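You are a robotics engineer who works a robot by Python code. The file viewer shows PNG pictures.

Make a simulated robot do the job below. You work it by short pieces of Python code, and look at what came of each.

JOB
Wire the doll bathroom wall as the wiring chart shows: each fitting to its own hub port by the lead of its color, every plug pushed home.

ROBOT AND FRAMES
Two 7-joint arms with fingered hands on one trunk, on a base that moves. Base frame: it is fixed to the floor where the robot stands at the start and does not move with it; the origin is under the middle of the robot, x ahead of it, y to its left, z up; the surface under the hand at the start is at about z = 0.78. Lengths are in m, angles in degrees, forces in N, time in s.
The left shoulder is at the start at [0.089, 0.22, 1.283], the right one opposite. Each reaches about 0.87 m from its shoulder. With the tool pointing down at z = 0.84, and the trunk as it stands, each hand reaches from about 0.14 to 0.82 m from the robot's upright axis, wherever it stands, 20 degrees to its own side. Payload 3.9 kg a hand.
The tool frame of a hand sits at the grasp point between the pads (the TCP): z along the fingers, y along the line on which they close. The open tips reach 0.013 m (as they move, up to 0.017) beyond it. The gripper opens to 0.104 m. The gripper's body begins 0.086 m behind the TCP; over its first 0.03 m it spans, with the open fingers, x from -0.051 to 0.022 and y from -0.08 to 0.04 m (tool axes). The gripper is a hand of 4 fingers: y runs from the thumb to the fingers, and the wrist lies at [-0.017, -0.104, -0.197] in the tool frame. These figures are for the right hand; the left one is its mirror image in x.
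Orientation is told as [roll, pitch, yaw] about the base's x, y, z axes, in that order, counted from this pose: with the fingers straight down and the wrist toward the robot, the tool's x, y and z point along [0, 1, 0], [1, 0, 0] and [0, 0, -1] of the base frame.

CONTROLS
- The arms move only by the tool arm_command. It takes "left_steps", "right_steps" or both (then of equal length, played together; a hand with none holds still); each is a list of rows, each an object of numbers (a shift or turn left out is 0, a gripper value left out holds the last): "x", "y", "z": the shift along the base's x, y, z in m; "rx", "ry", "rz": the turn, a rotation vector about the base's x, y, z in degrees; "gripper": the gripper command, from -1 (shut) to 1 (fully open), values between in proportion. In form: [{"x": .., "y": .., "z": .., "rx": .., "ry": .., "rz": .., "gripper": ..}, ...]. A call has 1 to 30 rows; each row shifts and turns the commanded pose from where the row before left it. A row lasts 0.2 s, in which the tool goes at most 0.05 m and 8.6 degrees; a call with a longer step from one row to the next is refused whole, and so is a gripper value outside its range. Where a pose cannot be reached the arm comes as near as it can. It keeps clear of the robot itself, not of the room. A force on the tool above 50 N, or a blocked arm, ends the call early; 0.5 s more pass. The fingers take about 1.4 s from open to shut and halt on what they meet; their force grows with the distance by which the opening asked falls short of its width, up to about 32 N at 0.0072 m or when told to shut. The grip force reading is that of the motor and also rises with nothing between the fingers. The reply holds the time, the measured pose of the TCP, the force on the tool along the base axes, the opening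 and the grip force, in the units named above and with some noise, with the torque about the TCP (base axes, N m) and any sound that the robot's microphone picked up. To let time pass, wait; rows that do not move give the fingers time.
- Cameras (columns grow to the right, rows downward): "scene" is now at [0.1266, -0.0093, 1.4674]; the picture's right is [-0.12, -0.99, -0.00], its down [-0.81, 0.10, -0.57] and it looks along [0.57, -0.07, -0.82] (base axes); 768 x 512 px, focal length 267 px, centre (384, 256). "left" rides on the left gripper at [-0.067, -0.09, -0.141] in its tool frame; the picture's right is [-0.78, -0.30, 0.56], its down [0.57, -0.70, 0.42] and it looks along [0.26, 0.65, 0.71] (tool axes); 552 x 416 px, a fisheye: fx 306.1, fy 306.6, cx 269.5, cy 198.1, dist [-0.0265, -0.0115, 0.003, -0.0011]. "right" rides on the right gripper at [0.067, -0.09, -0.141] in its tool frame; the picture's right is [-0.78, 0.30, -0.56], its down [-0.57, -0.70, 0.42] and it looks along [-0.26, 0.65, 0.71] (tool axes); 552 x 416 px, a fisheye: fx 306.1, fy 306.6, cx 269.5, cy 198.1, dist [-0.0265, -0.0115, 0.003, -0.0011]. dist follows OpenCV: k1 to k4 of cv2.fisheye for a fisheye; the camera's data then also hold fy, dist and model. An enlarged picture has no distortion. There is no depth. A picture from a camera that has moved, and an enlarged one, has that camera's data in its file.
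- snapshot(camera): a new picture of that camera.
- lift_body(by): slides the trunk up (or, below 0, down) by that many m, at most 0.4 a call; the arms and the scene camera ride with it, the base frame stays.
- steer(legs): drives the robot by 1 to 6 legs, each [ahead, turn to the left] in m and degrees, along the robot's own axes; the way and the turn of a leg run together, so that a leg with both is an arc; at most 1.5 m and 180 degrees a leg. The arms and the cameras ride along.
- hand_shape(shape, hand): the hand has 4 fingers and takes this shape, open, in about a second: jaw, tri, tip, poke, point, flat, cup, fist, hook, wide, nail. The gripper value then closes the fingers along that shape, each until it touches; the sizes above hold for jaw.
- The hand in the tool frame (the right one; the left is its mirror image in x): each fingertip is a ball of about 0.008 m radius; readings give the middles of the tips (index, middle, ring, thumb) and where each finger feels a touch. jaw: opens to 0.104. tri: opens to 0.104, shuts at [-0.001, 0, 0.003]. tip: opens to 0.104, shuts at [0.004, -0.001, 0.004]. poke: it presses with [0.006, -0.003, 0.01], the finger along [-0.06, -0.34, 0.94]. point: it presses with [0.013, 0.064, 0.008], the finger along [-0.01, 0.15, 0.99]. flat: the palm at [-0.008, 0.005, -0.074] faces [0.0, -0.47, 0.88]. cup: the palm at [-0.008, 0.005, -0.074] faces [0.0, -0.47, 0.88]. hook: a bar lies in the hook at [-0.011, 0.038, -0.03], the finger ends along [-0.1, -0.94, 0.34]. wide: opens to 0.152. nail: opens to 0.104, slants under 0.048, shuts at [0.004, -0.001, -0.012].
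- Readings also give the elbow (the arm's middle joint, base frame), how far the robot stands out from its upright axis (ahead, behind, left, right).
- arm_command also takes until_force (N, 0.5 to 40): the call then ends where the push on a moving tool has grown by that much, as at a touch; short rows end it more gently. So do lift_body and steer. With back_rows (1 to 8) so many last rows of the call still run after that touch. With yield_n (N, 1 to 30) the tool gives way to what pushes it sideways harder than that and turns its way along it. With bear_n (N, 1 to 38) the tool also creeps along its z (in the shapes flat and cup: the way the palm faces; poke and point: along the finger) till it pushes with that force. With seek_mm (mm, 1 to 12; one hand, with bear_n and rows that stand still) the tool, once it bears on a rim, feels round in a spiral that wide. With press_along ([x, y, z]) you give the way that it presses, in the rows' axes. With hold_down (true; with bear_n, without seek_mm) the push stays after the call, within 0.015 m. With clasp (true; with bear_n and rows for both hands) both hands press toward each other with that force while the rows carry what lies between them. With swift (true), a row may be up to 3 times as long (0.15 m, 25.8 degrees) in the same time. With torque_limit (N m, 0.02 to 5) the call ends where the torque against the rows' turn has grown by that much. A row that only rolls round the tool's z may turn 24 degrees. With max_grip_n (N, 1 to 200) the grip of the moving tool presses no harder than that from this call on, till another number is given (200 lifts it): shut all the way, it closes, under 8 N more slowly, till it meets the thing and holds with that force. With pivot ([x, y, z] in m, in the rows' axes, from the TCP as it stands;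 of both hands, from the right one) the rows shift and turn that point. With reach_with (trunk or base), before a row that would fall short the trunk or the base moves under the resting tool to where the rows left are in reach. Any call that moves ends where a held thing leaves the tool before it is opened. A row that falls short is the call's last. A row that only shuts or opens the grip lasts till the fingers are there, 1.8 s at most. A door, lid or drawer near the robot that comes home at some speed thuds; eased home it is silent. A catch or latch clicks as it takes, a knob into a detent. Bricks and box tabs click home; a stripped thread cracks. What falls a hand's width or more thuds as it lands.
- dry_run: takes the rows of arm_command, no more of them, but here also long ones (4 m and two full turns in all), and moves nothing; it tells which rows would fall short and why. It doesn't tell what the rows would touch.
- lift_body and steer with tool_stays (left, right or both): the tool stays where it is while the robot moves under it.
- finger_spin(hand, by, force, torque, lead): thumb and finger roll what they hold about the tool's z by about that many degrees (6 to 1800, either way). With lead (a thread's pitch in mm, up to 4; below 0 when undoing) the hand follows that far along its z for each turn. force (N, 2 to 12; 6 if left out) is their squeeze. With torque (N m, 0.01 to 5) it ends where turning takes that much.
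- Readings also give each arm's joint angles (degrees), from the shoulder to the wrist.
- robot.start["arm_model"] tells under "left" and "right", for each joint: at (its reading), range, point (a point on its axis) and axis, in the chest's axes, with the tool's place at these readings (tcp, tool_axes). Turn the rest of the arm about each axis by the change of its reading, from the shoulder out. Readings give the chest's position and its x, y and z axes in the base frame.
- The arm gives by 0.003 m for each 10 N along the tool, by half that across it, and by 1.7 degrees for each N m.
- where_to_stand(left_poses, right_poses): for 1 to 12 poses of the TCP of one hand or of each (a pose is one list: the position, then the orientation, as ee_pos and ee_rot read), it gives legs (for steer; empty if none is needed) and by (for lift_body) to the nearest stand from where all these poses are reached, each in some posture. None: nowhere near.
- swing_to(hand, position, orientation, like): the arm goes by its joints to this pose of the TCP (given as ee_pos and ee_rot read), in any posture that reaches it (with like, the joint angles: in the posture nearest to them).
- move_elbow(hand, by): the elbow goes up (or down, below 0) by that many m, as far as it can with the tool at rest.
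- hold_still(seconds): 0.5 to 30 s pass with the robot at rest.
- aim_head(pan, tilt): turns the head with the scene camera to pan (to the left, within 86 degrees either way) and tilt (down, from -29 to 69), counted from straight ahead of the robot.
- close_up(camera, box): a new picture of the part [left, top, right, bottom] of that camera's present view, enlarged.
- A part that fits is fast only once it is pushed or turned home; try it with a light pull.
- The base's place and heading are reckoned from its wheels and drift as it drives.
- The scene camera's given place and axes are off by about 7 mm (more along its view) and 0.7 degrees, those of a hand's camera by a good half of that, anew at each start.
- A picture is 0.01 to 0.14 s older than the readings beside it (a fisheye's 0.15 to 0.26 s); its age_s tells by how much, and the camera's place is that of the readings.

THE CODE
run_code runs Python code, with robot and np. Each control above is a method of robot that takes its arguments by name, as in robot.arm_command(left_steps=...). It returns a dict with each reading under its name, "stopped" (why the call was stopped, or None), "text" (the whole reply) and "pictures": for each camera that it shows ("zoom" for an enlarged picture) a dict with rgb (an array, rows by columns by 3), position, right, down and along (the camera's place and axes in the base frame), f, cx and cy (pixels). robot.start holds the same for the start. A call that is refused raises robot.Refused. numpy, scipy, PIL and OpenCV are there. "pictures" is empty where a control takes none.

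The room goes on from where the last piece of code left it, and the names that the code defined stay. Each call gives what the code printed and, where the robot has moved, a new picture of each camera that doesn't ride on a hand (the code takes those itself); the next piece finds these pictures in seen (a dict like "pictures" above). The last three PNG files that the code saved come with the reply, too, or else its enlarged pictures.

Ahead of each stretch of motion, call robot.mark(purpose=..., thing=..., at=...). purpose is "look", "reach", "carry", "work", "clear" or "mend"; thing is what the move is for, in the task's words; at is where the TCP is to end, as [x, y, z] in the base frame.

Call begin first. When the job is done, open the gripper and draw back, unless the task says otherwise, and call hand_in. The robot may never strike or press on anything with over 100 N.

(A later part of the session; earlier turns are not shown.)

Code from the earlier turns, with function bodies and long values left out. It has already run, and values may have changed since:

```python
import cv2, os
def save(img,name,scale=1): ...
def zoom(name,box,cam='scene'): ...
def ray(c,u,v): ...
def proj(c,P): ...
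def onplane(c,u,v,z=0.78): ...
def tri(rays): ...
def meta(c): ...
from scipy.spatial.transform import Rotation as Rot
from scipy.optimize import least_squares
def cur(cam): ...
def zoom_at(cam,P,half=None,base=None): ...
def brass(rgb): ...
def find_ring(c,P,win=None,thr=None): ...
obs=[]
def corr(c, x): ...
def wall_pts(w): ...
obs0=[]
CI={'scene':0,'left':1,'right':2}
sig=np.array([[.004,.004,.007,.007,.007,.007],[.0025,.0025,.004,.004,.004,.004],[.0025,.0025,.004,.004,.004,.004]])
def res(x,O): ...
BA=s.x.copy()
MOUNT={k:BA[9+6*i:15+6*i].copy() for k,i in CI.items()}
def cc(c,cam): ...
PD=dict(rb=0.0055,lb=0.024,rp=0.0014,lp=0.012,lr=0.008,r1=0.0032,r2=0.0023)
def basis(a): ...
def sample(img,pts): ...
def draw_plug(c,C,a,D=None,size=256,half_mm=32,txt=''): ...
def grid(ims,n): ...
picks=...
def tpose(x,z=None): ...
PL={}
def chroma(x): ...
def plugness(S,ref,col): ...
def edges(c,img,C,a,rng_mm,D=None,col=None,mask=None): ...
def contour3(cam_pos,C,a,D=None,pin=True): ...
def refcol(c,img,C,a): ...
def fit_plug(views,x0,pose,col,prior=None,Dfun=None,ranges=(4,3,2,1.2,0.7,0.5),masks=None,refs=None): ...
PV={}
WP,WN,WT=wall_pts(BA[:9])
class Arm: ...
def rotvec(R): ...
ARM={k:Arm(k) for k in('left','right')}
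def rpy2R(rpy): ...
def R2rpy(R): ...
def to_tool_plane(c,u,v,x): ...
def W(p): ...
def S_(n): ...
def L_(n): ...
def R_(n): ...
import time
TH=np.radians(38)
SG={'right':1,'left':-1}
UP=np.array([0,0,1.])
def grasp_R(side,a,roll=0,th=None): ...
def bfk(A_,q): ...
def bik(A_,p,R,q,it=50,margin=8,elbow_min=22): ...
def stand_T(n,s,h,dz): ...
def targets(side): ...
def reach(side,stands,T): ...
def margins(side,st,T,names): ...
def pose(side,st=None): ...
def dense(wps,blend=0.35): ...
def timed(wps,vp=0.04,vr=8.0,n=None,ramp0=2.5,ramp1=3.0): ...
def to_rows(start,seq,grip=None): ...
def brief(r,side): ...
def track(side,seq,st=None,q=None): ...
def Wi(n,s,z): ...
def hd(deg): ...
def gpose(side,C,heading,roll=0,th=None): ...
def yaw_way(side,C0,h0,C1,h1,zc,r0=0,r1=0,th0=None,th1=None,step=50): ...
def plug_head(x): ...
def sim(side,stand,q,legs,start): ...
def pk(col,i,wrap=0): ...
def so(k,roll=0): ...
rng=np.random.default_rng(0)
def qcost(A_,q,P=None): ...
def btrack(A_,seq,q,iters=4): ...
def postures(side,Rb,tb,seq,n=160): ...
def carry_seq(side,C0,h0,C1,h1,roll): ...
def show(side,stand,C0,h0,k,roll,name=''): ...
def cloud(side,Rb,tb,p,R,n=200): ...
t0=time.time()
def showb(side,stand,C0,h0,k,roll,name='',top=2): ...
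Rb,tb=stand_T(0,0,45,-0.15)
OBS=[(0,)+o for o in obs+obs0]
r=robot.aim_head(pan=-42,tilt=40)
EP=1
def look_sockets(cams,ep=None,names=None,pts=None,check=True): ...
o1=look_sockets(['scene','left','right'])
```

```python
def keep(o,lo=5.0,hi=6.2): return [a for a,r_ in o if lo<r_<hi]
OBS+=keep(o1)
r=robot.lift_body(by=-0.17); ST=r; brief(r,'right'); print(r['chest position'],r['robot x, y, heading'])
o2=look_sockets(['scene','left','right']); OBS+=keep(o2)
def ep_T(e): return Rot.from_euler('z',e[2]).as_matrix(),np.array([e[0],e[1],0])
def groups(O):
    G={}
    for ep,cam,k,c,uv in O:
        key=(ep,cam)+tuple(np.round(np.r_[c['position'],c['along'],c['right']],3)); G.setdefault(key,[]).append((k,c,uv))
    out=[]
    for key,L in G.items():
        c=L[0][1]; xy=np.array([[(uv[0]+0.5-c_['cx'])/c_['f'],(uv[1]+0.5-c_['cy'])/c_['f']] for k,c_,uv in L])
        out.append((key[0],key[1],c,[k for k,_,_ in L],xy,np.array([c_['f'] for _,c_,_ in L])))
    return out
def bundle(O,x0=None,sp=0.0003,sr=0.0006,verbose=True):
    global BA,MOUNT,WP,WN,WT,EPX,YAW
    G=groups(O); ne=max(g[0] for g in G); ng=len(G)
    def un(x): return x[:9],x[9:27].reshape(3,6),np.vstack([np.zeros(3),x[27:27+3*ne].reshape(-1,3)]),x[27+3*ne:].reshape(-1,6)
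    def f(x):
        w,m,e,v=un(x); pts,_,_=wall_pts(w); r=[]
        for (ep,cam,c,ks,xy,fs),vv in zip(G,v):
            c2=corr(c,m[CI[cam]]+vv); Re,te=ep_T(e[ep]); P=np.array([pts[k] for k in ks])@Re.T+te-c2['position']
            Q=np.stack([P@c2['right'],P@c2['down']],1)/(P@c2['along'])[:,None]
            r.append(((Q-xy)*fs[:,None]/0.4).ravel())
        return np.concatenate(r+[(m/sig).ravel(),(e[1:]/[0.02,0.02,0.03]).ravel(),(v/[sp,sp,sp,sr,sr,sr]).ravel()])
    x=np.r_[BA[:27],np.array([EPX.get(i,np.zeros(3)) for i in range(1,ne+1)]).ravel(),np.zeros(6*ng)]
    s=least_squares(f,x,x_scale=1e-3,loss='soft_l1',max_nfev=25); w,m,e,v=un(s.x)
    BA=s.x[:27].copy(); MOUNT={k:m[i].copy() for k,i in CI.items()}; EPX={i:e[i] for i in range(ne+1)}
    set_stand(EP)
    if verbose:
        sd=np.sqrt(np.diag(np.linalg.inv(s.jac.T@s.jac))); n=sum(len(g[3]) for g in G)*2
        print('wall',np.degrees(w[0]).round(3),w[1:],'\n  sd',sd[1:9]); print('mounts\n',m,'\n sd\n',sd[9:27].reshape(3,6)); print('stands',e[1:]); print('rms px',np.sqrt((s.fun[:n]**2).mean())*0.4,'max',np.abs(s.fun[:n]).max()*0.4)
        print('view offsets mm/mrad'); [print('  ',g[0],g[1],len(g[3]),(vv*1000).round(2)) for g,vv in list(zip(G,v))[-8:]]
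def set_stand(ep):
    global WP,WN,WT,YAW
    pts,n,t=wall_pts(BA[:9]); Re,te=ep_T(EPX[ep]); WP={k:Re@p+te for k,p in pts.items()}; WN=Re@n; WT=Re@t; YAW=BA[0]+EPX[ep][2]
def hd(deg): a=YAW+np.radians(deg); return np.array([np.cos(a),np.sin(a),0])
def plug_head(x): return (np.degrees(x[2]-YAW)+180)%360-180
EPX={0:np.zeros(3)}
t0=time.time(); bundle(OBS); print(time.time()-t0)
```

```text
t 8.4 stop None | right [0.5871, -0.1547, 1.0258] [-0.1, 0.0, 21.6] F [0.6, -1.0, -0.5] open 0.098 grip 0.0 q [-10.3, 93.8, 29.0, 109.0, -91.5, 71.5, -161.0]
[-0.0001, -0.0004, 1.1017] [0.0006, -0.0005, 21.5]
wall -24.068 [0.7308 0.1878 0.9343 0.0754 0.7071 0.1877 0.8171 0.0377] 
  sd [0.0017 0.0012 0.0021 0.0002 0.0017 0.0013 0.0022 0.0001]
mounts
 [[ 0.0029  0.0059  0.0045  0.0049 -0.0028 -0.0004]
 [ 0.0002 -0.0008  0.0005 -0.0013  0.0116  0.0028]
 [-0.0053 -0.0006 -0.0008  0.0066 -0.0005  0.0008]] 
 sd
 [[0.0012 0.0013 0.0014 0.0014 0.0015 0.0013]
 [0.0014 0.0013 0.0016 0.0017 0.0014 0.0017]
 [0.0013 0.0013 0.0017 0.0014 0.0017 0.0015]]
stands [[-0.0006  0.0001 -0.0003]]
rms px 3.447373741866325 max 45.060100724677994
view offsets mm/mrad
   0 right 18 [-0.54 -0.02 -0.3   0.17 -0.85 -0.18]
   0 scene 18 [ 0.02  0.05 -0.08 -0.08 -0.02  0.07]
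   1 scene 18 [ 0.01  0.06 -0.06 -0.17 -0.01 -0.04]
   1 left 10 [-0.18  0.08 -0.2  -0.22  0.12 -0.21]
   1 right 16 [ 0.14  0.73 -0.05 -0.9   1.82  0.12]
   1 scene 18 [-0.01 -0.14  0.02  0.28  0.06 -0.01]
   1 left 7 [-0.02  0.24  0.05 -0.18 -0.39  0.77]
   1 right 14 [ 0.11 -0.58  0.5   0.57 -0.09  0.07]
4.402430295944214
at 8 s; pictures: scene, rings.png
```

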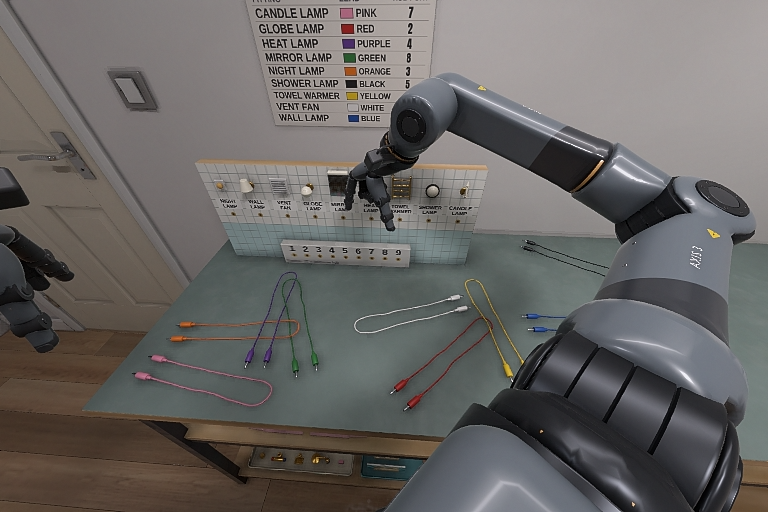

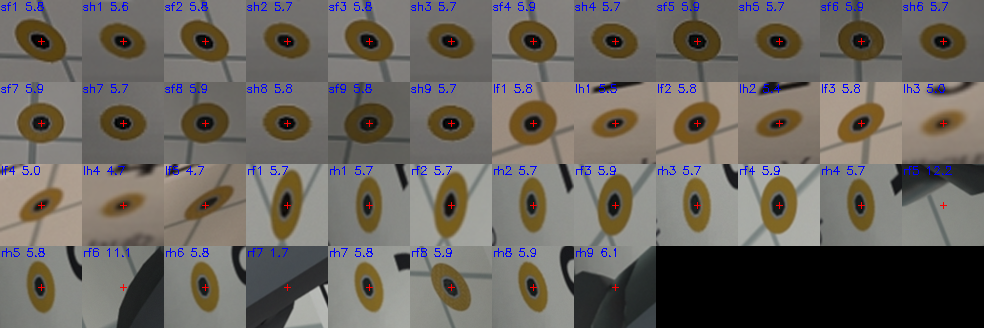

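```python
def resid(o):
    ep,cam,k,c,uv=o; pts,_,_=wall_pts(BA[:9]); Re,te=ep_T(EPX[ep]); P=Re@pts[k]+te; c2=cc(c,cam)
    return np.linalg.norm(proj(c2,P)[0]-uv-0.5)*((P-c2['position'])@c2['along'])/c2['f']*1000
print([(o[0],o[1],o[2],round(resid(o),1)) for o in OBS if resid(o)>1.8])
OBS=[o for o in OBS if resid(o)<3]
_fr=find_ring
def find_ring(c,P,win=None,thr=None):
    f=_fr(c,P,win,thr)
    if f is None: return None
    r=np.sqrt(f[1]/np.pi); u,v=f[0]; sub=c['rgb'][max(0,int(v-r*0.8)):int(v+r*0.8)+1,max(0,int(u-r*0.8)):int(u+r*0.8)+1]
    if sub.size==0 or np.percentile(brass(sub),75)<0.25: return None
    return f
bundle(OBS)
# table height from plugs seen by two cameras at the start
zs=[]
def recorr(c,cam,old): # undo the old mount correction, apply the new
    R2=np.stack([c['right'],c['down'],c['along']],1); R=R2@Rot.from_rotvec(old[3:]).as_matrix().T
    d=dict(c); d['position']=c['position']-R@old[:3]; d['right'],d['down'],d['along']=R.T; return cc(d,cam)
OLD={'scene':np.array([0.0028,0.0065,0.0052,0.0053,-0.0028,-0.0002]),'left':np.array([0.0008,-0.0018,0.002,-0.0007,0.0113,0.0025]),'right':np.array([-0.0061,-0.0005,-0.0001,0.007,0.0003,0.0006])}
for (col,i),V in PV.items():
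    if len(V)>1 and (col,i)!=('orange',1):
        cam='left' if V[1]['position'][1]>-0.1 else 'right'
        x2,inl=fit_plug([recorr(V[0],'scene',OLD['scene']),recorr(V[1],cam,OLD[cam])],np.r_[PL[col,i],0.79],lambda x:tpose(x,x[3]),col); zs.append(x2[3])
print(np.array(zs)); ZT=np.median(zs)-PD['rb']; print('table',ZT)
def refit(col,i,cams=('scene',),x0=None,ranges=(4,3,2,1.2,0.7,0.5),ims=None):
    x0=PL[col,i] if x0 is None else x0; C,a=tpose(x0); V=[cc(zoom_at(cam,C,base=cc(cur(cam),cam)),cam) for cam in cams]
    x,inl=fit_plug(V,x0,tpose,col,ranges=ranges)
    if ims is not None: ims+=[draw_plug(v,*tpose(x),txt=f'{col}{i} {n}',size=200) for v,n in zip(V,inl)]
    return x,inl
ims=[]
for col in picks:
    for i in range(2):
        if col=='black' or (col,i)==('yellow',1): continue
        x,inl=refit(col,i,ims=ims); print(col,i,((x-PL[col,i])*[1000,1000,57.3]).round(1),inl,W(tpose(x)[0]))
        if inl[0]>0.6: PL[col,i]=x
save(grid(ims,6),'a.png')
```

```text
[(0, 'right', 'f1', np.float64(1.8)), (1, 'right', 'f1', np.float64(1.9)), (1, 'right', 'h1', np.float64(2.1)), (1, 'right', 'f2', np.float64(1.9)), (1, 'right', 'h9', np.float64(15.1))]
wall -24.071 [0.7307 0.1877 0.9345 0.0754 0.707  0.1876 0.8173 0.0377] 
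  sd [0.0017 0.0012 0.0021 0.0002 0.0017 0.0013 0.0022 0.0001]
mounts
 [[ 0.0029  0.0059  0.0045  0.005  -0.0027 -0.0004]
 [ 0.0001 -0.0008  0.0005 -0.0013  0.0118  0.0028]
 [-0.0052 -0.0007 -0.0009  0.0066 -0.0006  0.0008]] 
 sd
 [[0.0012 0.0013 0.0014 0.0014 0.0015 0.0013]
 [0.0014 0.0013 0.0016 0.0017 0.0014 0.0017]
 [0.0013 0.0013 0.0017 0.0014 0.0017 0.0015]]
stands [[-0.0006  0.0001 -0.0003]]
rms px 0.1688064467983026 max 0.6459336397223279
view offsets mm/mrad
   0 right 18 [-0.54 -0.02 -0.29  0.14 -0.87 -0.2 ]
   0 scene 18 [ 0.02  0.06 -0.07 -0.09 -0.01  0.07]
   1 scene 18 [ 0.01  0.06 -0.06 -0.18 -0.01 -0.04]
   1 left 10 [-0.18  0.08 -0.19 -0.23  0.11 -0.21]
   1 right 16 [ 0.15  0.71 -0.06 -0.96  1.81  0.1 ]
   1 scene 18 [-0.01 -0.15  0.02  0.32  0.05 -0.01]
   1 left 7 [-0.01  0.23  0.05 -0.16 -0.37  0.76]
   1 right 13 [ 0.1  -0.55  0.51  0.67 -0.09  0.11]
[0.7946 0.7923 0.7924 0.7928 0.7927 0.7902 0.7902 0.7926 0.7899]
table 0.7866976995895083
orange 0 [-3.7 -1.7 -0.3] [0.82] [0.47   0.5211 0.7924]
orange 1 [-3.6 -1.8 -0.5] [0.87] [0.4325 0.5166 0.7924]
pink 0 [-3.5 -2.  -0.1] [0.95] [0.3848 0.5257 0.7924]
pink 1 [-3.4 -2.1  0.1] [0.95] [0.3478 0.531  0.7924]
purple 0 [-3.  -1.1  0.3] [0.82] [0.4013 0.3391 0.7924]
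purple 1 [-2.9 -0.8  0.1] [0.82] [0.4048 0.3013 0.7924]
green 0 [-2.8 -0.6  0.1] [0.84] [0.3871 0.2372 0.7924]
green 1 [-2.8 -0.4  0. ] [0.84] [0.4036 0.2014 0.7924]
white 0 [-2.7  1.5  1.1] [0.78] [ 0.5932 -0.1114  0.7924]
white 1 [-2.5  1.5  1. ] [0.84] [ 0.5576 -0.1236  0.7924]
red 0 [-2.4  1.2  0.1] [0.82] [0.3621 0.0232 0.7924]
red 1 [-2.2  1.2  0.1] [0.82] [ 0.3342 -0.0018  0.7924]
yellow 0 [-1.8  1.6 -0.2] [0.84] [ 0.4052 -0.1907  0.7924]
blue 0 [-2.3  2.3 -0.1] [0.82] [ 0.5461 -0.2872  0.7924]
blue 1 [-2.1  2.3  0.1] [0.82] [ 0.5088 -0.2897  0.7924]
at 8 s; pictures: a.png
```

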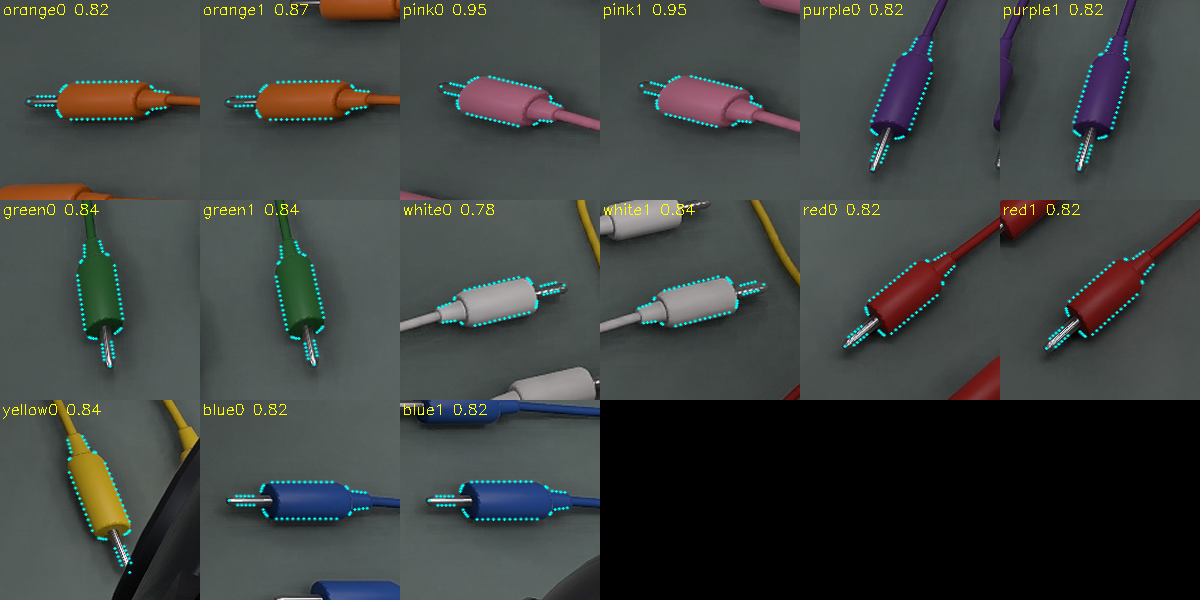

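```python
def chest(st=None):
    st=st or ST; Rb=np.array(st['chest axes']).T; U,_,V=np.linalg.svd(Rb); return U@V,np.array(st['chest position'])
def fkw(side,qdeg,st=None):
    Rb,tb=chest(st); p,R,P,A=ARM[side].fk(np.radians(qdeg)); return Rb@p+tb,Rb@R,P@Rb.T+tb
def body_pts(side,p,R):
    s=SG[side]; L=np.array([[.004,0,.004,.010],[.012,.045,-.03,.014],[0,-.035,-.045,.016],[-.035,.02,-.036,.015],[.012,.024,-.081,.015],[-.038,.02,-.085,.015],[-.008,-.03,-.1,.035],[.067,-.095,-.15,.028],[-.017,-.07,-.153,.045],[-.017,-.104,-.197,.05]])
    return p+(L[:,:3]*[s,1,1])@R.T,L[:,3]
def clearance(P,rad):
    """distance of spheres to the doll wall with its lamps, to the hub, the room's wall and the table"""
    w=np.stack([P@WN,P@WT,P[:,2]],1); n0=WP['f5']@WN; s0=WP['f5']@WT
    def box(lo,hi): d=np.maximum(np.maximum(np.array(lo)-w,w-np.array(hi)),0); return np.linalg.norm(d,axis=1)-rad
    return dict(wall=box([n0,s0-.36,.7],[n0+.03,s0+.36,1.07]).min(),lamps=box([n0-.047,s0-.33,.995],[n0,s0+.33,1.05]).min(),hub=box([n0-.024,s0-.19,.7],[n0,s0+.19,.85]).min(),room=(n0+.185-w[:,0]-rad).min(),table=(w[:,2]-ZT-rad).min())
def path_clear(side,seq,Ps=None):
    out={}
    for i,(p,R) in enumerate(seq):
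        P,rad=body_pts(side,p,R)
        if Ps is not None:
            e,w_=Ps[i][3],Ps[i][5]; P=np.vstack([P]+[e+(w_-e)*t for t in np.linspace(0,1,5)]); rad=np.r_[rad,[.06]*5]
        for k,v in clearance(P,rad).items(): out[k]=min(out.get(k,9),v)
    return {k:round(float(v),3) for k,v in out.items()}
def jpath(side,qa,qb,n=20,verbose=False):
    F=[fkw(side,np.array(qa)+(np.array(qb)-np.array(qa))*t) for t in np.linspace(0,1,n)]
    if verbose:
        for p,R,P in F[::2]: a=R@np.array([SG[side]*np.cos(TH),0,np.sin(TH)]); print('    ',W(p).round(3),'pin head %.0f elev %.0f'%(np.degrees(np.arctan2(a@WT,a@WN)),np.degrees(np.arcsin(a[2]))))
    return path_clear(side,[f[:2] for f in F],[f[2] for f in F])
def pairs(side,pa,pb,q_now=None,n=300,top=3):
    Rb,tb=chest(); qa,ma,_=cloud(side,Rb,tb,*pa,n=n); qb,mb,_=cloud(side,Rb,tb,*pb,n=n); qa,qb=np.degrees(qa),np.degrees(qb)
    if not len(qa) or not len(qb): print('none',len(qa),len(qb)); return []
    d=np.sqrt((((qa[:,None]-qb[None])*[1.3,1.3,1,1,.8,.8,.5])**2).sum(2)); sc=np.minimum(np.minimum(ma[:,None],mb[None]),28)+0.15*np.minimum(ma[:,None],40)+0.15*np.minimum(mb[None],40)-0.12*d
    if q_now is not None: sc=sc-0.04*np.sqrt((((qa-np.array(q_now))*[1.3,1.3,1,1,.8,.8,.5])**2).sum(1))[:,None]
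    out=[]
    for f in np.argsort(-sc,axis=None)[:20000]:
        i,j=np.unravel_index(f,sc.shape)
        if any(np.abs(qa[i]-o[0]).max()<60 and np.abs(qb[j]-o[1]).max()<60 for o in out): continue
        out.append((qa[i],qb[j])); print('  sc %.1f'%sc[i,j],qa[i].round().astype(int),int(ma[i]),qb[j].round().astype(int),int(mb[j]),'d',int(d[i,j]))
        if len(out)>=top: break
    return out
C,a=tpose(PL['blue',0]); h=plug_head(PL['blue',0])
hover=gpose('right',C+UP*0.06,h)
pr=pairs('right',hover,gpose('right',WP['h1']-WN*0.03,0,32),ST['right_joint angles'])
for qa,qb in pr[:2]:
    print('swing',jpath('right',ST['right_joint angles'],qa,verbose=True)); print('carry',jpath('right',qa,qb,verbose=True))
print(fkw('right',ST['right_joint angles'])[0],ST['right_ee_pos'])
```

```text
sc -2.9 [127  84 115  92 -92 -82 -93] 32 [  85   43  -95   59 -107   78   16] 37 d 265
  sc -3.3 [127  84 115  92 -92 -82 -93] 32 [  79   45  -93   81   64  -83 -144] 27 d 256
  sc -6.2 [136  84 108 115  89  79  67] 29 [  87   42  -99   59 -104   76   17] 38 d 278
     [0.598 0.097 1.026] pin head 136 elev -38
     [0.592 0.163 1.254] pin head 118 elev -20
     [0.498 0.12  1.487] pin head 123 elev 3
     [ 0.343 -0.034  1.641] pin head 143 elev 16
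     [ 0.185 -0.257  1.656] pin head 169 elev 9
     [ 0.084 -0.476  1.525] pin head -174 elev -14
     [ 0.082 -0.619  1.296] pin head -173 elev -44
     [ 0.178 -0.643  1.054] pin head 147 elev -66
     [ 0.333 -0.55   0.882] pin head 93 elev -49
     [ 0.488 -0.383  0.832] pin head 89 elev -16
swing {'wall': 0.078, 'lamps': 0.032, 'hub': 0.195, 'room': 0.26, 'table': 0.033}
     [ 0.547 -0.293  0.853] pin head 94 elev 0
     [ 0.47  -0.507  0.922] pin head 74 elev -35
     [ 0.384 -0.648  1.134] pin head 26 elev -67
     [ 0.323 -0.635  1.427] pin head -61 elev -51
     [ 0.315 -0.442  1.691] pin head -75 elev -9
     [ 0.361 -0.12   1.816] pin head -71 elev 32
     [0.441 0.222 1.742] pin head -31 elev 59
     [0.528 0.463 1.497] pin head 22 elev 44
     [0.601 0.529 1.179] pin head 26 elev 16
     [0.652 0.428 0.907] pin head 10 elev -0
carry {'wall': 0.044, 'lamps': 0.024, 'hub': 0.02, 'room': 0.229, 'table': 0.011}
     [0.598 0.097 1.026] pin head 136 elev -38
     [0.592 0.163 1.254] pin head 118 elev -20
     [0.498 0.12  1.487] pin head 123 elev 3
     [ 0.343 -0.034  1.641] pin head 143 elev 16
     [ 0.185 -0.257  1.656] pin head 169 elev 9
     [ 0.084 -0.476  1.525] pin head -174 elev -14
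     [ 0.082 -0.619  1.296] pin head -173 elev -44
     [ 0.178 -0.643  1.054] pin head 147 elev -66
     [ 0.333 -0.55   0.882] pin head 93 elev -49
     [ 0.488 -0.383  0.832] pin head 89 elev -16
swing {'wall': 0.078, 'lamps': 0.032, 'hub': 0.195, 'room': 0.26, 'table': 0.033}
     [ 0.547 -0.293  0.853] pin head 94 elev 0
     [ 0.533 -0.462  0.938] pin head 78 elev -27
     [ 0.516 -0.576  1.113] pin head 53 elev -53
     [ 0.514 -0.581  1.34 ] pin head -6 elev -64
     [ 0.54  -0.457  1.552] pin head -46 elev -45
     [ 0.593 -0.226  1.671] pin head -54 elev -18
     [0.654 0.047 1.649] pin head -48 elev 5
     [0.7   0.279 1.483] pin head -32 elev 19
     [0.714 0.404 1.221] pin head -13 elev 19
     [0.692 0.391 0.941] pin head -1 elev 7
carry {'wall': 0.009, 'lamps': -0.013, 'hub': 0.02, 'room': 0.185, 'table': 0.011}
[ 0.586  -0.1552  1.0264] [0.5871, -0.1547, 1.0258]
at 8 s; pictures: none, as the robot has not moved
```

```python
def fams(side,ps,n=400,sep=0.5,lo=3):
    Rb,tb=chest(); q,m,ez=cloud(side,Rb,tb,*ps,n=n); shown=[]
    for i in np.argsort(-m):
        if m[i]<lo or any(np.abs(q[i]-s_).max()<sep for s_ in shown): continue
        shown.append(q[i]); print('   ',np.round(np.degrees(q[i])).astype(int),int(m[i]),round(ez[i],2))
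    return np.degrees(shown)
print('hover');F1=fams('right',hover)
print('pick');F2=fams('right',gpose('right',C,h))
print('h1');F3=fams('right',gpose('right',WP['h1']-WN*0.012,0,32))
```

```text
hover
    [123  84 117  93 -91 -84 -93] 30 1.25
    [137  84 108 115  89  79  67] 29 1.27
    [-43  18  72 120  90 -79   6] 22 0.91
    [101  74 128 116 101  97  68] 17 1.21
    [  93   72  127   94  -73 -101  -90] 14 1.19
    [ -17  134  -86   98 -105  -69  -88] 12 1.28
    [  12  136 -103   99 -120  -60  -84] 10 1.29
    [-12 136 -94 120  79  67  70] 10 1.29
    [-48 137 -68  97 -92 -80 -90] 10 1.26
    [-45 139 -71 120  91  80  70] 8 1.26
    [  16  139 -114  119   67   57   74] 8 1.29
    [-58  26  59  98 -71  64 163] 8 0.98
    [  42  143 -117  101 -141  -48  -73] 3 1.28
pick
    [133  96 119  87 -98 -72 -96] 28 1.23
    [130  93 119 109  90  74  63] 27 1.24
    [ -12  124  -87   94 -106  -65  -93] 22 1.24
    [-44  16  65 115  88 -73   0] 22 0.9
    [-10 126 -93 115  82  64  65] 20 1.25
    [-46 126 -62  93 -95 -72 -94] 19 1.23
    [  31  128 -119   94 -121  -56  -89] 19 1.24
    [-42 128 -67 115  91  72  64] 19 1.24
    [  23  129 -120  114   72   56   67] 18 1.25
    [-51  22  56  93 -76  64 157] 14 0.94
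    [104  89 137  88 -88 -82 -96] 10 1.21
    [  59  138 -133   95 -143  -45  -78] 9 1.23
    [ 162   98   97   86 -105  -66  -94] 8 1.24
    [  70   63  139   92  -56 -107  -88] 7 1.1
    [ 94  81 142 111 102  90  64] 5 1.19
h1
    [  89   41 -105   54  -99   73   14] 41 1.14
    [  75   42  -76   56 -122   84   11] 31 1.08
    [  95   41 -118   78   82  -68 -143] 29 1.16
    [  76   44  -89   77   62  -84 -148] 24 1.09
    [ 45  -4  20  72 141  96 -34] 19 0.91
    [  61   37  -47   59 -146   94    3] 17 1.02
    [  59   37  -60   73   39  -96 -159] 13 1.01
    [ 49 -11  17  57 -44 -90 161] 11 0.93
    [ 102   33 -137   54  -71   60   13] 10 1.18
at 8 s; pictures: none, as the robot has not moved
```

```python
def ikw(side,ps,qdeg,null=0.0):
    Rb,tb=chest(); q,err=ARM[side].ik(Rb.T@(ps[0]-tb),Rb.T@ps[1],np.radians(qdeg),it=80,null=null); return np.degrees(q),err
hover=gpose('right',C+UP*0.045-a*0.012,h)
qa,e=ikw('right',hover,[-10,128,-87,95,-105,-66,-92]); print(qa,e)
print('swing',jpath('right',ST['right_joint angles'],qa,verbose=True))
qb,e=ikw('right',gpose('right',WP['h1']-WN*0.06+UP*0.02,0,32),[85,45,-100,60,-103,75,14]); print(qb,e)
print('carry',jpath('right',qa,qb,verbose=True))
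```

```text
[ -12.372   130.6034  -89.5874   94.9178 -107.5085  -68.4099  -88.5492] 1.2678187984928701e-05
     [0.598 0.097 1.026] pin head 136 elev -38
     [0.622 0.115 0.966] pin head 129 elev -34
     [0.64  0.113 0.905] pin head 123 elev -30
     [0.654 0.092 0.848] pin head 117 elev -26
     [0.661 0.052 0.801] pin head 112 elev -23
     [ 0.661 -0.003  0.767] pin head 108 elev -19
     [ 0.652 -0.069  0.749] pin head 104 elev -15
     [ 0.634 -0.14   0.75 ] pin head 101 elev -11
     [ 0.606 -0.211  0.771] pin head 98 elev -7
     [ 0.569 -0.276  0.812] pin head 95 elev -2
swing {'wall': 0.016, 'lamps': -0.005, 'hub': -0.008, 'room': 0.201, 'table': -0.051}
[  89.9365   44.3798  -99.3126   66.1729 -103.6008   79.3713   21.3431] 8.125416930550441e-05
     [ 0.548 -0.305  0.838] pin head 94 elev -0
     [ 0.583 -0.281  0.771] pin head 80 elev 5
     [ 0.617 -0.234  0.71 ] pin head 67 elev 7
     [ 0.648 -0.168  0.659] pin head 55 elev 7
     [ 0.673 -0.086  0.626] pin head 45 elev 3
     [0.69  0.005 0.614] pin head 36 elev -1
     [0.697 0.096 0.625] pin head 29 elev -6
     [0.694 0.182 0.66 ] pin head 21 elev -9
     [0.681 0.256 0.716] pin head 13 elev -8
     [0.657 0.315 0.793] pin head 4 elev -4
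carry {'wall': 0.003, 'lamps': 0.026, 'hub': -0.021, 'room': 0.186, 'table': -0.195}
at 8 s; pictures: none, as the robot has not moved
```

```python
def dry(side,seq,start=None,show=True):
    start=start or pose(side)
    idx=np.unique(np.round(np.linspace(0,len(seq)-1,min(30,len(seq)))).astype(int)) if len(seq)>30 else range(len(seq))
    r=robot.dry_run(**{side+'_steps':to_rows(start,[seq[i] for i in idx])})
    t='\n'.join(l for l in r['text'].split('\n') if 'fingertips' not in l)
    if show: print(t)
    return t
p0,Rn=pose('right')
mid=gpose('right',Wi(0.53,-0.12,0.97),115,0,np.radians(19))
reach1=timed([(p0,Rn),mid,hover]); print(len(reach1),path_clear('right',reach1))
dry('right',reach1)
down=timed([hover,gpose('right',C+UP*0.002,h)])
car=carry_seq('right',C+UP*0.002,h,WP['h1']-WN*0.012,0,32)
dry('right',reach1[1::2]+[hover,down[-1]]+car[1::2]+[car[-1]])
print([ (np.round(q).astype(int).tolist(),round(e,3)) for q,e in track('right',reach1)][::2])
```

```text
14 {'wall': 0.08, 'lamps': 0.034, 'hub': 0.193, 'room': 0.263, 'table': 0.041}
right hand would fall short: row 7, 8, 9, 10, 11, 12, 13, 14 (row 7: joint 7 at its end (1 is at the shoulder); short by 0.021 m and 2.0 degrees; another posture of the arm reaches the last pose; with reach_with the robot looks for a place from which the rows are in reach)
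right hand would fall short: row 4, 5, 6, 7, 8, 9, 10, 11 (row 4: joint 7 at its end (1 is at the shoulder); short by 0.067 m and 8.0 degrees; another posture of the arm reaches the last pose; with reach_with the robot looks for a place from which the rows are in reach)
[([-13, 90, 33, 110, -93, 74, -161], np.float64(0.0)), ([-24, 72, 49, 118, -98, 81, -162], np.float64(0.0)), ([-35, 55, 62, 123, -96, 84, -167], np.float64(0.0)), ([-36, 38, 65, 123, -98, 88, -169], np.float64(0.029)), ([-33, 20, 71, 118, -103, 95, -169], np.float64(0.084)), ([-63, 33, 54, 111, -75, 56, -169], np.float64(0.109)), ([-46, 5, 68, 98, -99, 80, -169], np.float64(0.208))]
at 8 s; pictures: scene
```

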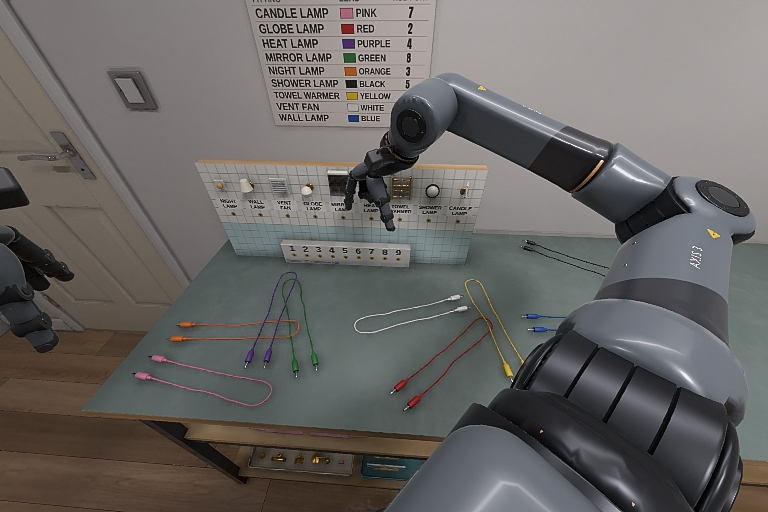

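```python
from scipy.sparse import lil_matrix
from scipy.interpolate import CubicSpline
BL=np.array([[.004,0,.004,.010],[.012,.045,-.03,.014],[0,-.035,-.045,.016],[-.035,.02,-.036,.015],[.012,.024,-.081,.015],[-.038,.02,-.085,.015],[-.008,-.03,-.1,.035],[.067,-.095,-.15,.028],[-.017,-.07,-.153,.045],[-.017,-.104,-.197,.05]])
def optpath(side,qa,qb,pb,pa=None,N=14,zmin=0.87,nmax=0.62,wpos=2.0,wrot=0.5,free_end=True,st=None,via=None):
    A_=ARM[side]; Rb,tb=chest(st); qa=np.radians(qa);qb=np.radians(qb); s=SG[side]
    ts=np.linspace(0,1,N+1); Q0=qa+(qb-qa)*ts[:,None]
    pa=pa or fkw(side,np.degrees(qa),st)[:2]
    line=pa[0]+(pb[0]-pa[0])*ts[:,None]
    if via is not None: line=line+(via-(pa[0]+pb[0])/2)*(4*ts*(1-ts))[:,None]
    bump=np.minimum(1,np.minimum(ts,1-ts)/0.2)
    zl=np.minimum(line[:,2],zmin)*(1-bump)+zmin*bump; nl=np.maximum(line@WN,nmax)*(1-bump)+nmax*bump
    wq=np.array([1.3,1.3,1,1,.8,.8,.5]); n0=WP['f5']@WN; s0=WP['f5']@WT; loc=BL[:,:3]*[s,1,1]
    def f(x):
        Q=np.vstack([qa,x.reshape(N,7)]); p,R,P,_=bfk(A_,Q); pw=p@Rb.T+tb; Rw=Rb@R; Pw=P@Rb.T+tb
        B=pw[:,None]+np.einsum('nij,kj->nki',Rw,loc); B=np.concatenate([B,Pw[:,3:4],(Pw[:,3:4]+Pw[:,5:6])/2],1); rad=np.r_[BL[:,3],.07,.06]
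        w=np.stack([B@WN,B@WT,B[...,2]],-1)
        d=np.linalg.norm(np.maximum(np.maximum(np.array([n0-.03,s0-.36,.7])-w,w-np.array([n0+.03,s0+.36,1.07])),0),axis=-1)-rad
        m=np.degrees(np.minimum(Q-A_.lim[:,0],A_.lim[:,1]-Q)); m[:,3]=np.minimum(m[:,3],np.degrees(Q[:,3])-12)
        dR=Rot.from_matrix(Rw[1:]@Rw[:-1].transpose(0,2,1)).as_rotvec()
        ch=(B-tb)@Rb; trunk=np.maximum(0,0.17+rad-np.hypot(ch[...,0],ch[...,1]*0.9))
        r=[(np.diff(Q,axis=0)*wq).ravel()*np.sqrt(N)*0.5,(np.diff(Q,2,axis=0)*wq).ravel()*N*0.25,dR.ravel()*np.sqrt(N)*wrot,((pw-line)*wpos).ravel(),np.diff(pw,2,axis=0).ravel()*N*1.0,
           np.maximum(0,zl-pw[:,2])*40,np.maximum(0,pw@WN-nl)*25,(np.maximum(0,0.05*bump[:,None]-d)*15).ravel(),(np.maximum(0,ZT+0.05*bump[:,None]+rad*0.6-B[...,2])*15).ravel(),(np.maximum(0,w[...,0]+rad-n0-0.16)*15).ravel(),trunk.ravel()*10,
           (np.maximum(0,22-m)/22*0.5).ravel()**1,(np.maximum(0,6-m)*0.5).ravel(),(pw[-1]-pb[0])*300,rotvec(Rw[-1]@pb[1].T)*80]
        return np.concatenate(r)
    sol=least_squares(f,Q0[1:].ravel(),max_nfev=40)
    Q=np.vstack([qa,sol.x.reshape(N,7)]); cs=CubicSpline(ts,Q); tt=np.linspace(0,1,61); Qd=cs(tt)
    p,R,P,_=bfk(A_,Qd); pw=p@Rb.T+tb; Rw=Rb@R
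    e0=pa[0]-pw[0];e1=pb[0]-pw[-1];r0=rotvec(pa[1]@Rw[0].T);r1=rotvec(pb[1]@Rw[-1].T)
    seq=[(pw[i]+e0*(1-t)+e1*t,Rot.from_rotvec(r0*(1-t)+r1*t).as_matrix()@Rw[i]) for i,t in enumerate(tt)]
    return dict(seq=seq,Q=np.degrees(Qd),cost=sol.cost,clear=path_clear(side,seq,P@Rb.T+tb),mg=qcost(A_,Qd.copy()).min())
def mixp(a,b,t): return a[0]+(b[0]-a[0])*t, Rot.from_rotvec(rotvec(b[1]@a[1].T)*t).as_matrix()@a[1]
def retime(D,vp=0.04,vr=7.5,n=None,ramp0=2.5,ramp1=3.0,Q=None,vq=13):
    d=np.array([max(np.linalg.norm(b[0]-a[0])/vp,np.degrees(np.linalg.norm(rotvec(b[1]@a[1].T)))/vr,1e-9) for a,b in zip(D,D[1:])])
    if Q is not None: d=np.maximum(d,np.abs(np.diff(Q,axis=0)).max(1)/vq)
    s=np.r_[0,np.cumsum(d)]
    def prof(m): k=np.arange(m)+0.5; return np.minimum(1,np.minimum(k/ramp0+0.12,(m-k)/ramp1+0.05))
    m=1
    while prof(m).sum()<s[-1]: m+=1
    if n: m=max(m,n)
    v=prof(m); out=[]
    for x in np.cumsum(v)/v.sum()*s[-1]:
        i=min(np.searchsorted(s,x,side='right')-1,len(d)-1); out.append(mixp(D[i],D[i+1],min(1,(x-s[i])/d[i])))
    return out
def tell(side,o,every=6):
    print('cost %.2f margin %.0f'%(o['cost'],o['mg']),o['clear'])
    for (p,R),q in list(zip(o['seq'],o['Q']))[::every]:
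        a=R@np.array([SG[side]*np.cos(TH),0,np.sin(TH)]); print('    ',W(p).round(3),'head %.0f elev %.0f'%(np.degrees(np.arctan2(a@WT,a@WN)),np.degrees(np.arcsin(a[2]))),q.round().astype(int))
t0=time.time()
o1=optpath('right',ST['right_joint angles'],qa,hover,pa=pose('right')); tell('right',o1)
s1=retime(o1['seq'],Q=o1['Q']); print(len(s1)); dry('right',s1)
pre=gpose('right',WP['h1']-WN*0.06+UP*0.02,0,32)
o2=optpath('right',o1['Q'][-1],qb,pre,pa=hover); tell('right',o2)
s2=retime(o2['seq'],Q=o2['Q']); print(len(s2)); dry('right',s1+s2)
print(time.time()-t0)
```

```text
cost 2.58 margin 11 {'wall': 0.074, 'lamps': 0.028, 'hub': 0.063, 'room': 0.259, 'table': 0.041}
     [0.599 0.098 1.026] head 136 elev -38 [ -10   94   29  109  -92   72 -161]
     [0.599 0.133 0.973] head 131 elev -35 [  -9  102   15  111  -93   55 -149]
     [0.597 0.148 0.927] head 126 elev -30 [  -6  110    1  113  -94   37 -139]
     [0.595 0.143 0.893] head 123 elev -23 [  -4  118  -13  115  -96   18 -129]
     [0.595 0.118 0.874] head 120 elev -15 [  -3  124  -27  116  -98   -2 -120]
     [0.595 0.074 0.869] head 118 elev -6 [  -2  129  -40  116 -101  -21 -112]
     [0.597 0.013 0.869] head 116 elev 1 [  -2  132  -53  114 -104  -38 -105]
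     [ 0.598 -0.062  0.869] head 112 elev 6 [  -2  134  -65  110 -106  -52  -99]
     [ 0.593 -0.143  0.869] head 107 elev 7 [  -4  135  -75  105 -108  -61  -94]
     [ 0.577 -0.224  0.861] head 101 elev 5 [  -6  134  -84  100 -109  -67  -90]
     [ 0.548 -0.305  0.838] head 94 elev 0 [  -8  131  -92   95 -109  -67  -88]
20
right hand would fall short: row 9, 10, 11, 12, 13, 14, 15, 16 (row 9: joint 7 at its end (1 is at the shoulder); short by 0.009 m and 2.0 degrees; another posture of the arm reaches the last pose; with reach_with the robot looks for a place from which the rows are in reach)
cost 3.51 margin 13 {'wall': 0.074, 'lamps': 0.052, 'hub': 0.05, 'room': 0.259, 'table': 0.031}
     [ 0.548 -0.305  0.838] head 94 elev 0 [  -8  131  -92   95 -109  -67  -88]
     [ 0.573 -0.206  0.853] head 90 elev 13 [   2  133  -88  103 -112  -60  -76]
     [ 0.587 -0.111  0.867] head 86 elev 23 [  13  133  -84  110 -114  -49  -64]
     [ 0.591 -0.023  0.87 ] head 78 elev 27 [  23  131  -79  116 -115  -33  -53]
     [0.592 0.056 0.87 ] head 69 elev 25 [  33  125  -75  120 -115  -14  -43]
     [0.595 0.125 0.87 ] head 60 elev 20 [  42  116  -72  121 -115    6  -32]
     [0.601 0.186 0.87 ] head 50 elev 14 [  50  104  -69  118 -115   27  -20]
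     [0.61  0.239 0.87 ] head 40 elev 7 [  58   90  -68  111 -116   47  -10]
     [0.619 0.284 0.867] head 29 elev 2 [  65   75  -68  101 -117   65    0]
     [0.629 0.318 0.854] head 15 elev -2 [  70   60  -69   86 -120   80    9]
     [0.641 0.338 0.838] head 0 elev -0 [  74   44  -71   68 -124   91   16]
23
right hand would fall short: row 7, 8, 9, 10, 11, 12, 13, 14, 15, 16, 17, 18 (row 7: joint 7 at its end (1 is at the shoulder); short by 0.045 m and 6.0 degrees; another posture of the arm reaches the last pose; with reach_with the robot looks for a place from which the rows are in reach)
8.82040786743164
at 8 s; pictures: scene
```

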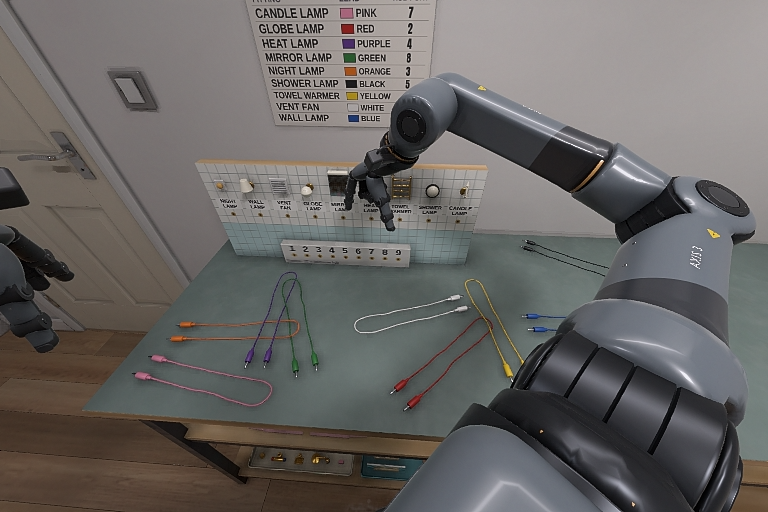

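```python
for zh in (0.06,0.10):
    hover=gpose('right',C+UP*zh-a*0.015,h)
    qa,e=ikw('right',hover,[-43,18,68,118,90,-77,4]); print(qa,e)
    print('swing',jpath('right',ST['right_joint angles'],qa,verbose=True))
def ctrl_sim(side,seq,q,st=None,gain=0.05,rest=np.radians([10,25,10,90,0,0,0])):
    A_=ARM[side]; Rb,tb=chest(st); q=np.radians(q); lo=A_.lim[:,0]+0.01;hi=A_.lim[:,1]-0.01; out=[]
    for p,R in seq:
        p=Rb.T@(p-tb);R=Rb.T@R
        for it in range(12):
            tp,tR,P,A=A_.fk(q); e=np.r_[p-tp,0.25*rotvec(R@tR.T)]; J=np.vstack([np.cross(A,tp-P).T,0.25*A.T]); fr=np.ones(7)
            for k in range(3):
                Jf=J*fr; dq=Jf.T@np.linalg.solve(Jf@Jf.T+1e-4*np.eye(6),e)
                if it<8:
                    g=gain*(rest-q)*[.3,1,.5,0,0,0,0]*fr; dq+=g-Jf.T@np.linalg.solve(Jf@Jf.T+1e-6*np.eye(6),Jf@g)
                fr=fr*~(((q<=lo+1e-6)&(dq<0))|((q>=hi-1e-6)&(dq>0)))
            q=np.clip(q+dq*min(1,0.15/(np.abs(dq).max()+1e-9)),lo,hi)
        out.append((np.degrees(q),np.linalg.norm(e)))
    return out
for roll in(15,32):
    car=carry_seq('right',C+UP*0.002,h,WP['h1']-WN*0.012,0,roll)
    for q,e in ctrl_sim('right',car,[-44,16,65,115,88,-73,0])[::3]: print(q.round().astype(int),round(e,4))
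    print()
```

```text
[-44.7372  19.3957  72.0117 116.6605  91.8268 -78.5321   4.6566] 6.001745661295932e-06
     [0.598 0.097 1.026] pin head 136 elev -38
     [0.554 0.159 1.1  ] pin head 125 elev 3
     [0.559 0.155 1.214] pin head 111 elev 45
     [0.619 0.077 1.309] pin head 33 elev 70
     [ 0.705 -0.053  1.334] pin head -22 elev 37
     [ 0.775 -0.194  1.272] pin head -30 elev -5
     [ 0.797 -0.303  1.15 ] pin head -23 elev -44
     [ 0.763 -0.357  1.014] pin head 34 elev -68
     [ 0.689 -0.357  0.909] pin head 88 elev -46
     [ 0.596 -0.327  0.858] pin head 95 elev -15
swing {'wall': 0.078, 'lamps': 0.032, 'hub': 0.195, 'room': 0.104, 'table': 0.056}
[-46.0437  22.0285  75.9303 118.6388  94.5851 -80.7724   9.0068] 5.4084641454034e-05
     [0.598 0.097 1.026] pin head 136 elev -38
     [0.552 0.16  1.103] pin head 125 elev 4
     [0.555 0.156 1.222] pin head 111 elev 46
     [0.613 0.077 1.321] pin head 30 elev 70
     [ 0.698 -0.053  1.349] pin head -22 elev 36
     [ 0.767 -0.193  1.292] pin head -28 elev -6
     [ 0.79  -0.3    1.175] pin head -20 elev -45
     [ 0.759 -0.352  1.045] pin head 38 elev -66
     [ 0.688 -0.353  0.945] pin head 87 elev -44
     [ 0.596 -0.325  0.898] pin head 94 elev -14
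swing {'wall': 0.078, 'lamps': 0.032, 'hub': 0.195, 'room': 0.111, 'table': 0.082}
[-45  17  66 116  89 -73   1] 0.0
[-47  12  57 137  69 -66  31] 0.0
[-65  44  29 143  20 -43 107] 0.017
[-65  95  27 143  17 -68 171] 0.0084
[  11   55  -30  130    9 -112  160] 0.0
[  32   35  -39  101    6 -114  171] 0.0271
[  53    1  -13   48  -23 -107  168] 0.0

[-45  17  66 116  89 -73   1] 0.0
[-47  13  58 136  71 -67  32] 0.0
[-65  45  33 143  32 -45 103] 0.0146
[-65  89  30 143  22 -61 167] 0.0067
[   6   60  -23  134   19 -102  168] 0.0
[  26   28  -27  106    2 -113  170] 0.0
[  43    2  -10   67  -19 -102  171] 0.0
at 8 s; pictures: none, as the robot has not moved
```

```python
for gain in(0,0.01,0.03,0.1):
    print('gain',gain)
    for nm,sq in(('plain',reach1),('opt',s1)):
        o=ctrl_sim('right',sq,ST['right_joint angles'],gain=gain); print(' ',nm,[int(e*1000) for q,e in o],o[-1][0].round().astype(int))
# probe: where does a pure yaw hit joint 7's stop, at once and after idle rows?
for pre_rows in(0,10):
    print(pre_rows,robot.dry_run(right_steps=[dict(x=0)]*pre_rows+[dict(rz=6)]*15)['text'].split('\n')[0])
print([int(e*1000) for q,e in ctrl_sim('right',[(p0,Rot.from_euler('z',6*k,degrees=True).as_matrix()@Rn) for k in range(1,16)],ST['right_joint angles'],gain=0)])
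```

```text
gain 0
  plain [0, 0, 0, 0, 0, 0, 9, 23, 37, 50, 60, 71, 76, 78] [ -55   24   63  105  -90   67 -171]
  opt [0, 0, 0, 0, 0, 0, 0, 0, 7, 27, 39, 53, 63, 71, 68, 79, 77, 84, 90, 97] [ -52   20   63  103  -93   71 -171]
gain 0.01
  plain [0, 0, 0, 0, 0, 0, 10, 23, 36, 49, 63, 77, 87, 93] [ -57   23   61  103  -88   67 -171]
  opt [0, 0, 0, 0, 0, 0, 0, 0, 7, 27, 39, 50, 63, 67, 70, 71, 80, 85, 90, 97] [ -60   25   57  103  -85   62 -171]
gain 0.03
  plain [0, 0, 0, 0, 0, 0, 10, 23, 36, 50, 62, 70, 83, 91] [ -57   23   61  103  -88   66 -171]
  opt [0, 0, 0, 0, 0, 0, 0, 0, 7, 27, 38, 50, 60, 73, 75, 84, 77, 84, 91, 97] [ -52   20   63  103  -93   71 -171]
gain 0.1
  plain [0, 0, 0, 0, 0, 0, 10, 23, 36, 49, 59, 74, 84, 89] [ -48   19   68  104  -97   76 -171]
  opt [0, 0, 0, 0, 0, 0, 0, 0, 7, 27, 41, 55, 65, 67, 79, 71, 79, 84, 90, 96] [ -60   25   57  103  -85   62 -171]
0 right hand would fall short: row 2, 3, 4, 5, 6, 7, 8, 9, 10, 11, 12, 13, 14, 15 (row 2: joint 7 at its end (1 is at the shoulder); short by 0.0 m and 3.0 degrees; another posture of the arm reaches the last pose; with reach_with the robot looks for a place from which the rows are in reach)
10 right hand would fall short: row 12, 13, 14, 15, 16, 17, 18, 19, 20, 21, 22, 23, 24, 25 (row 12: joint 7 at its end (1 is at the shoulder); short by 0.0 m and 3.0 degrees; another posture of the arm reaches the last pose; with reach_with the robot looks for a place from which the rows are in reach)
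[0, 19, 41, 61, 83, 105, 128, 151, 175, 199, 222, 246, 270, 294, 317]
at 8 s; pictures: scene
```

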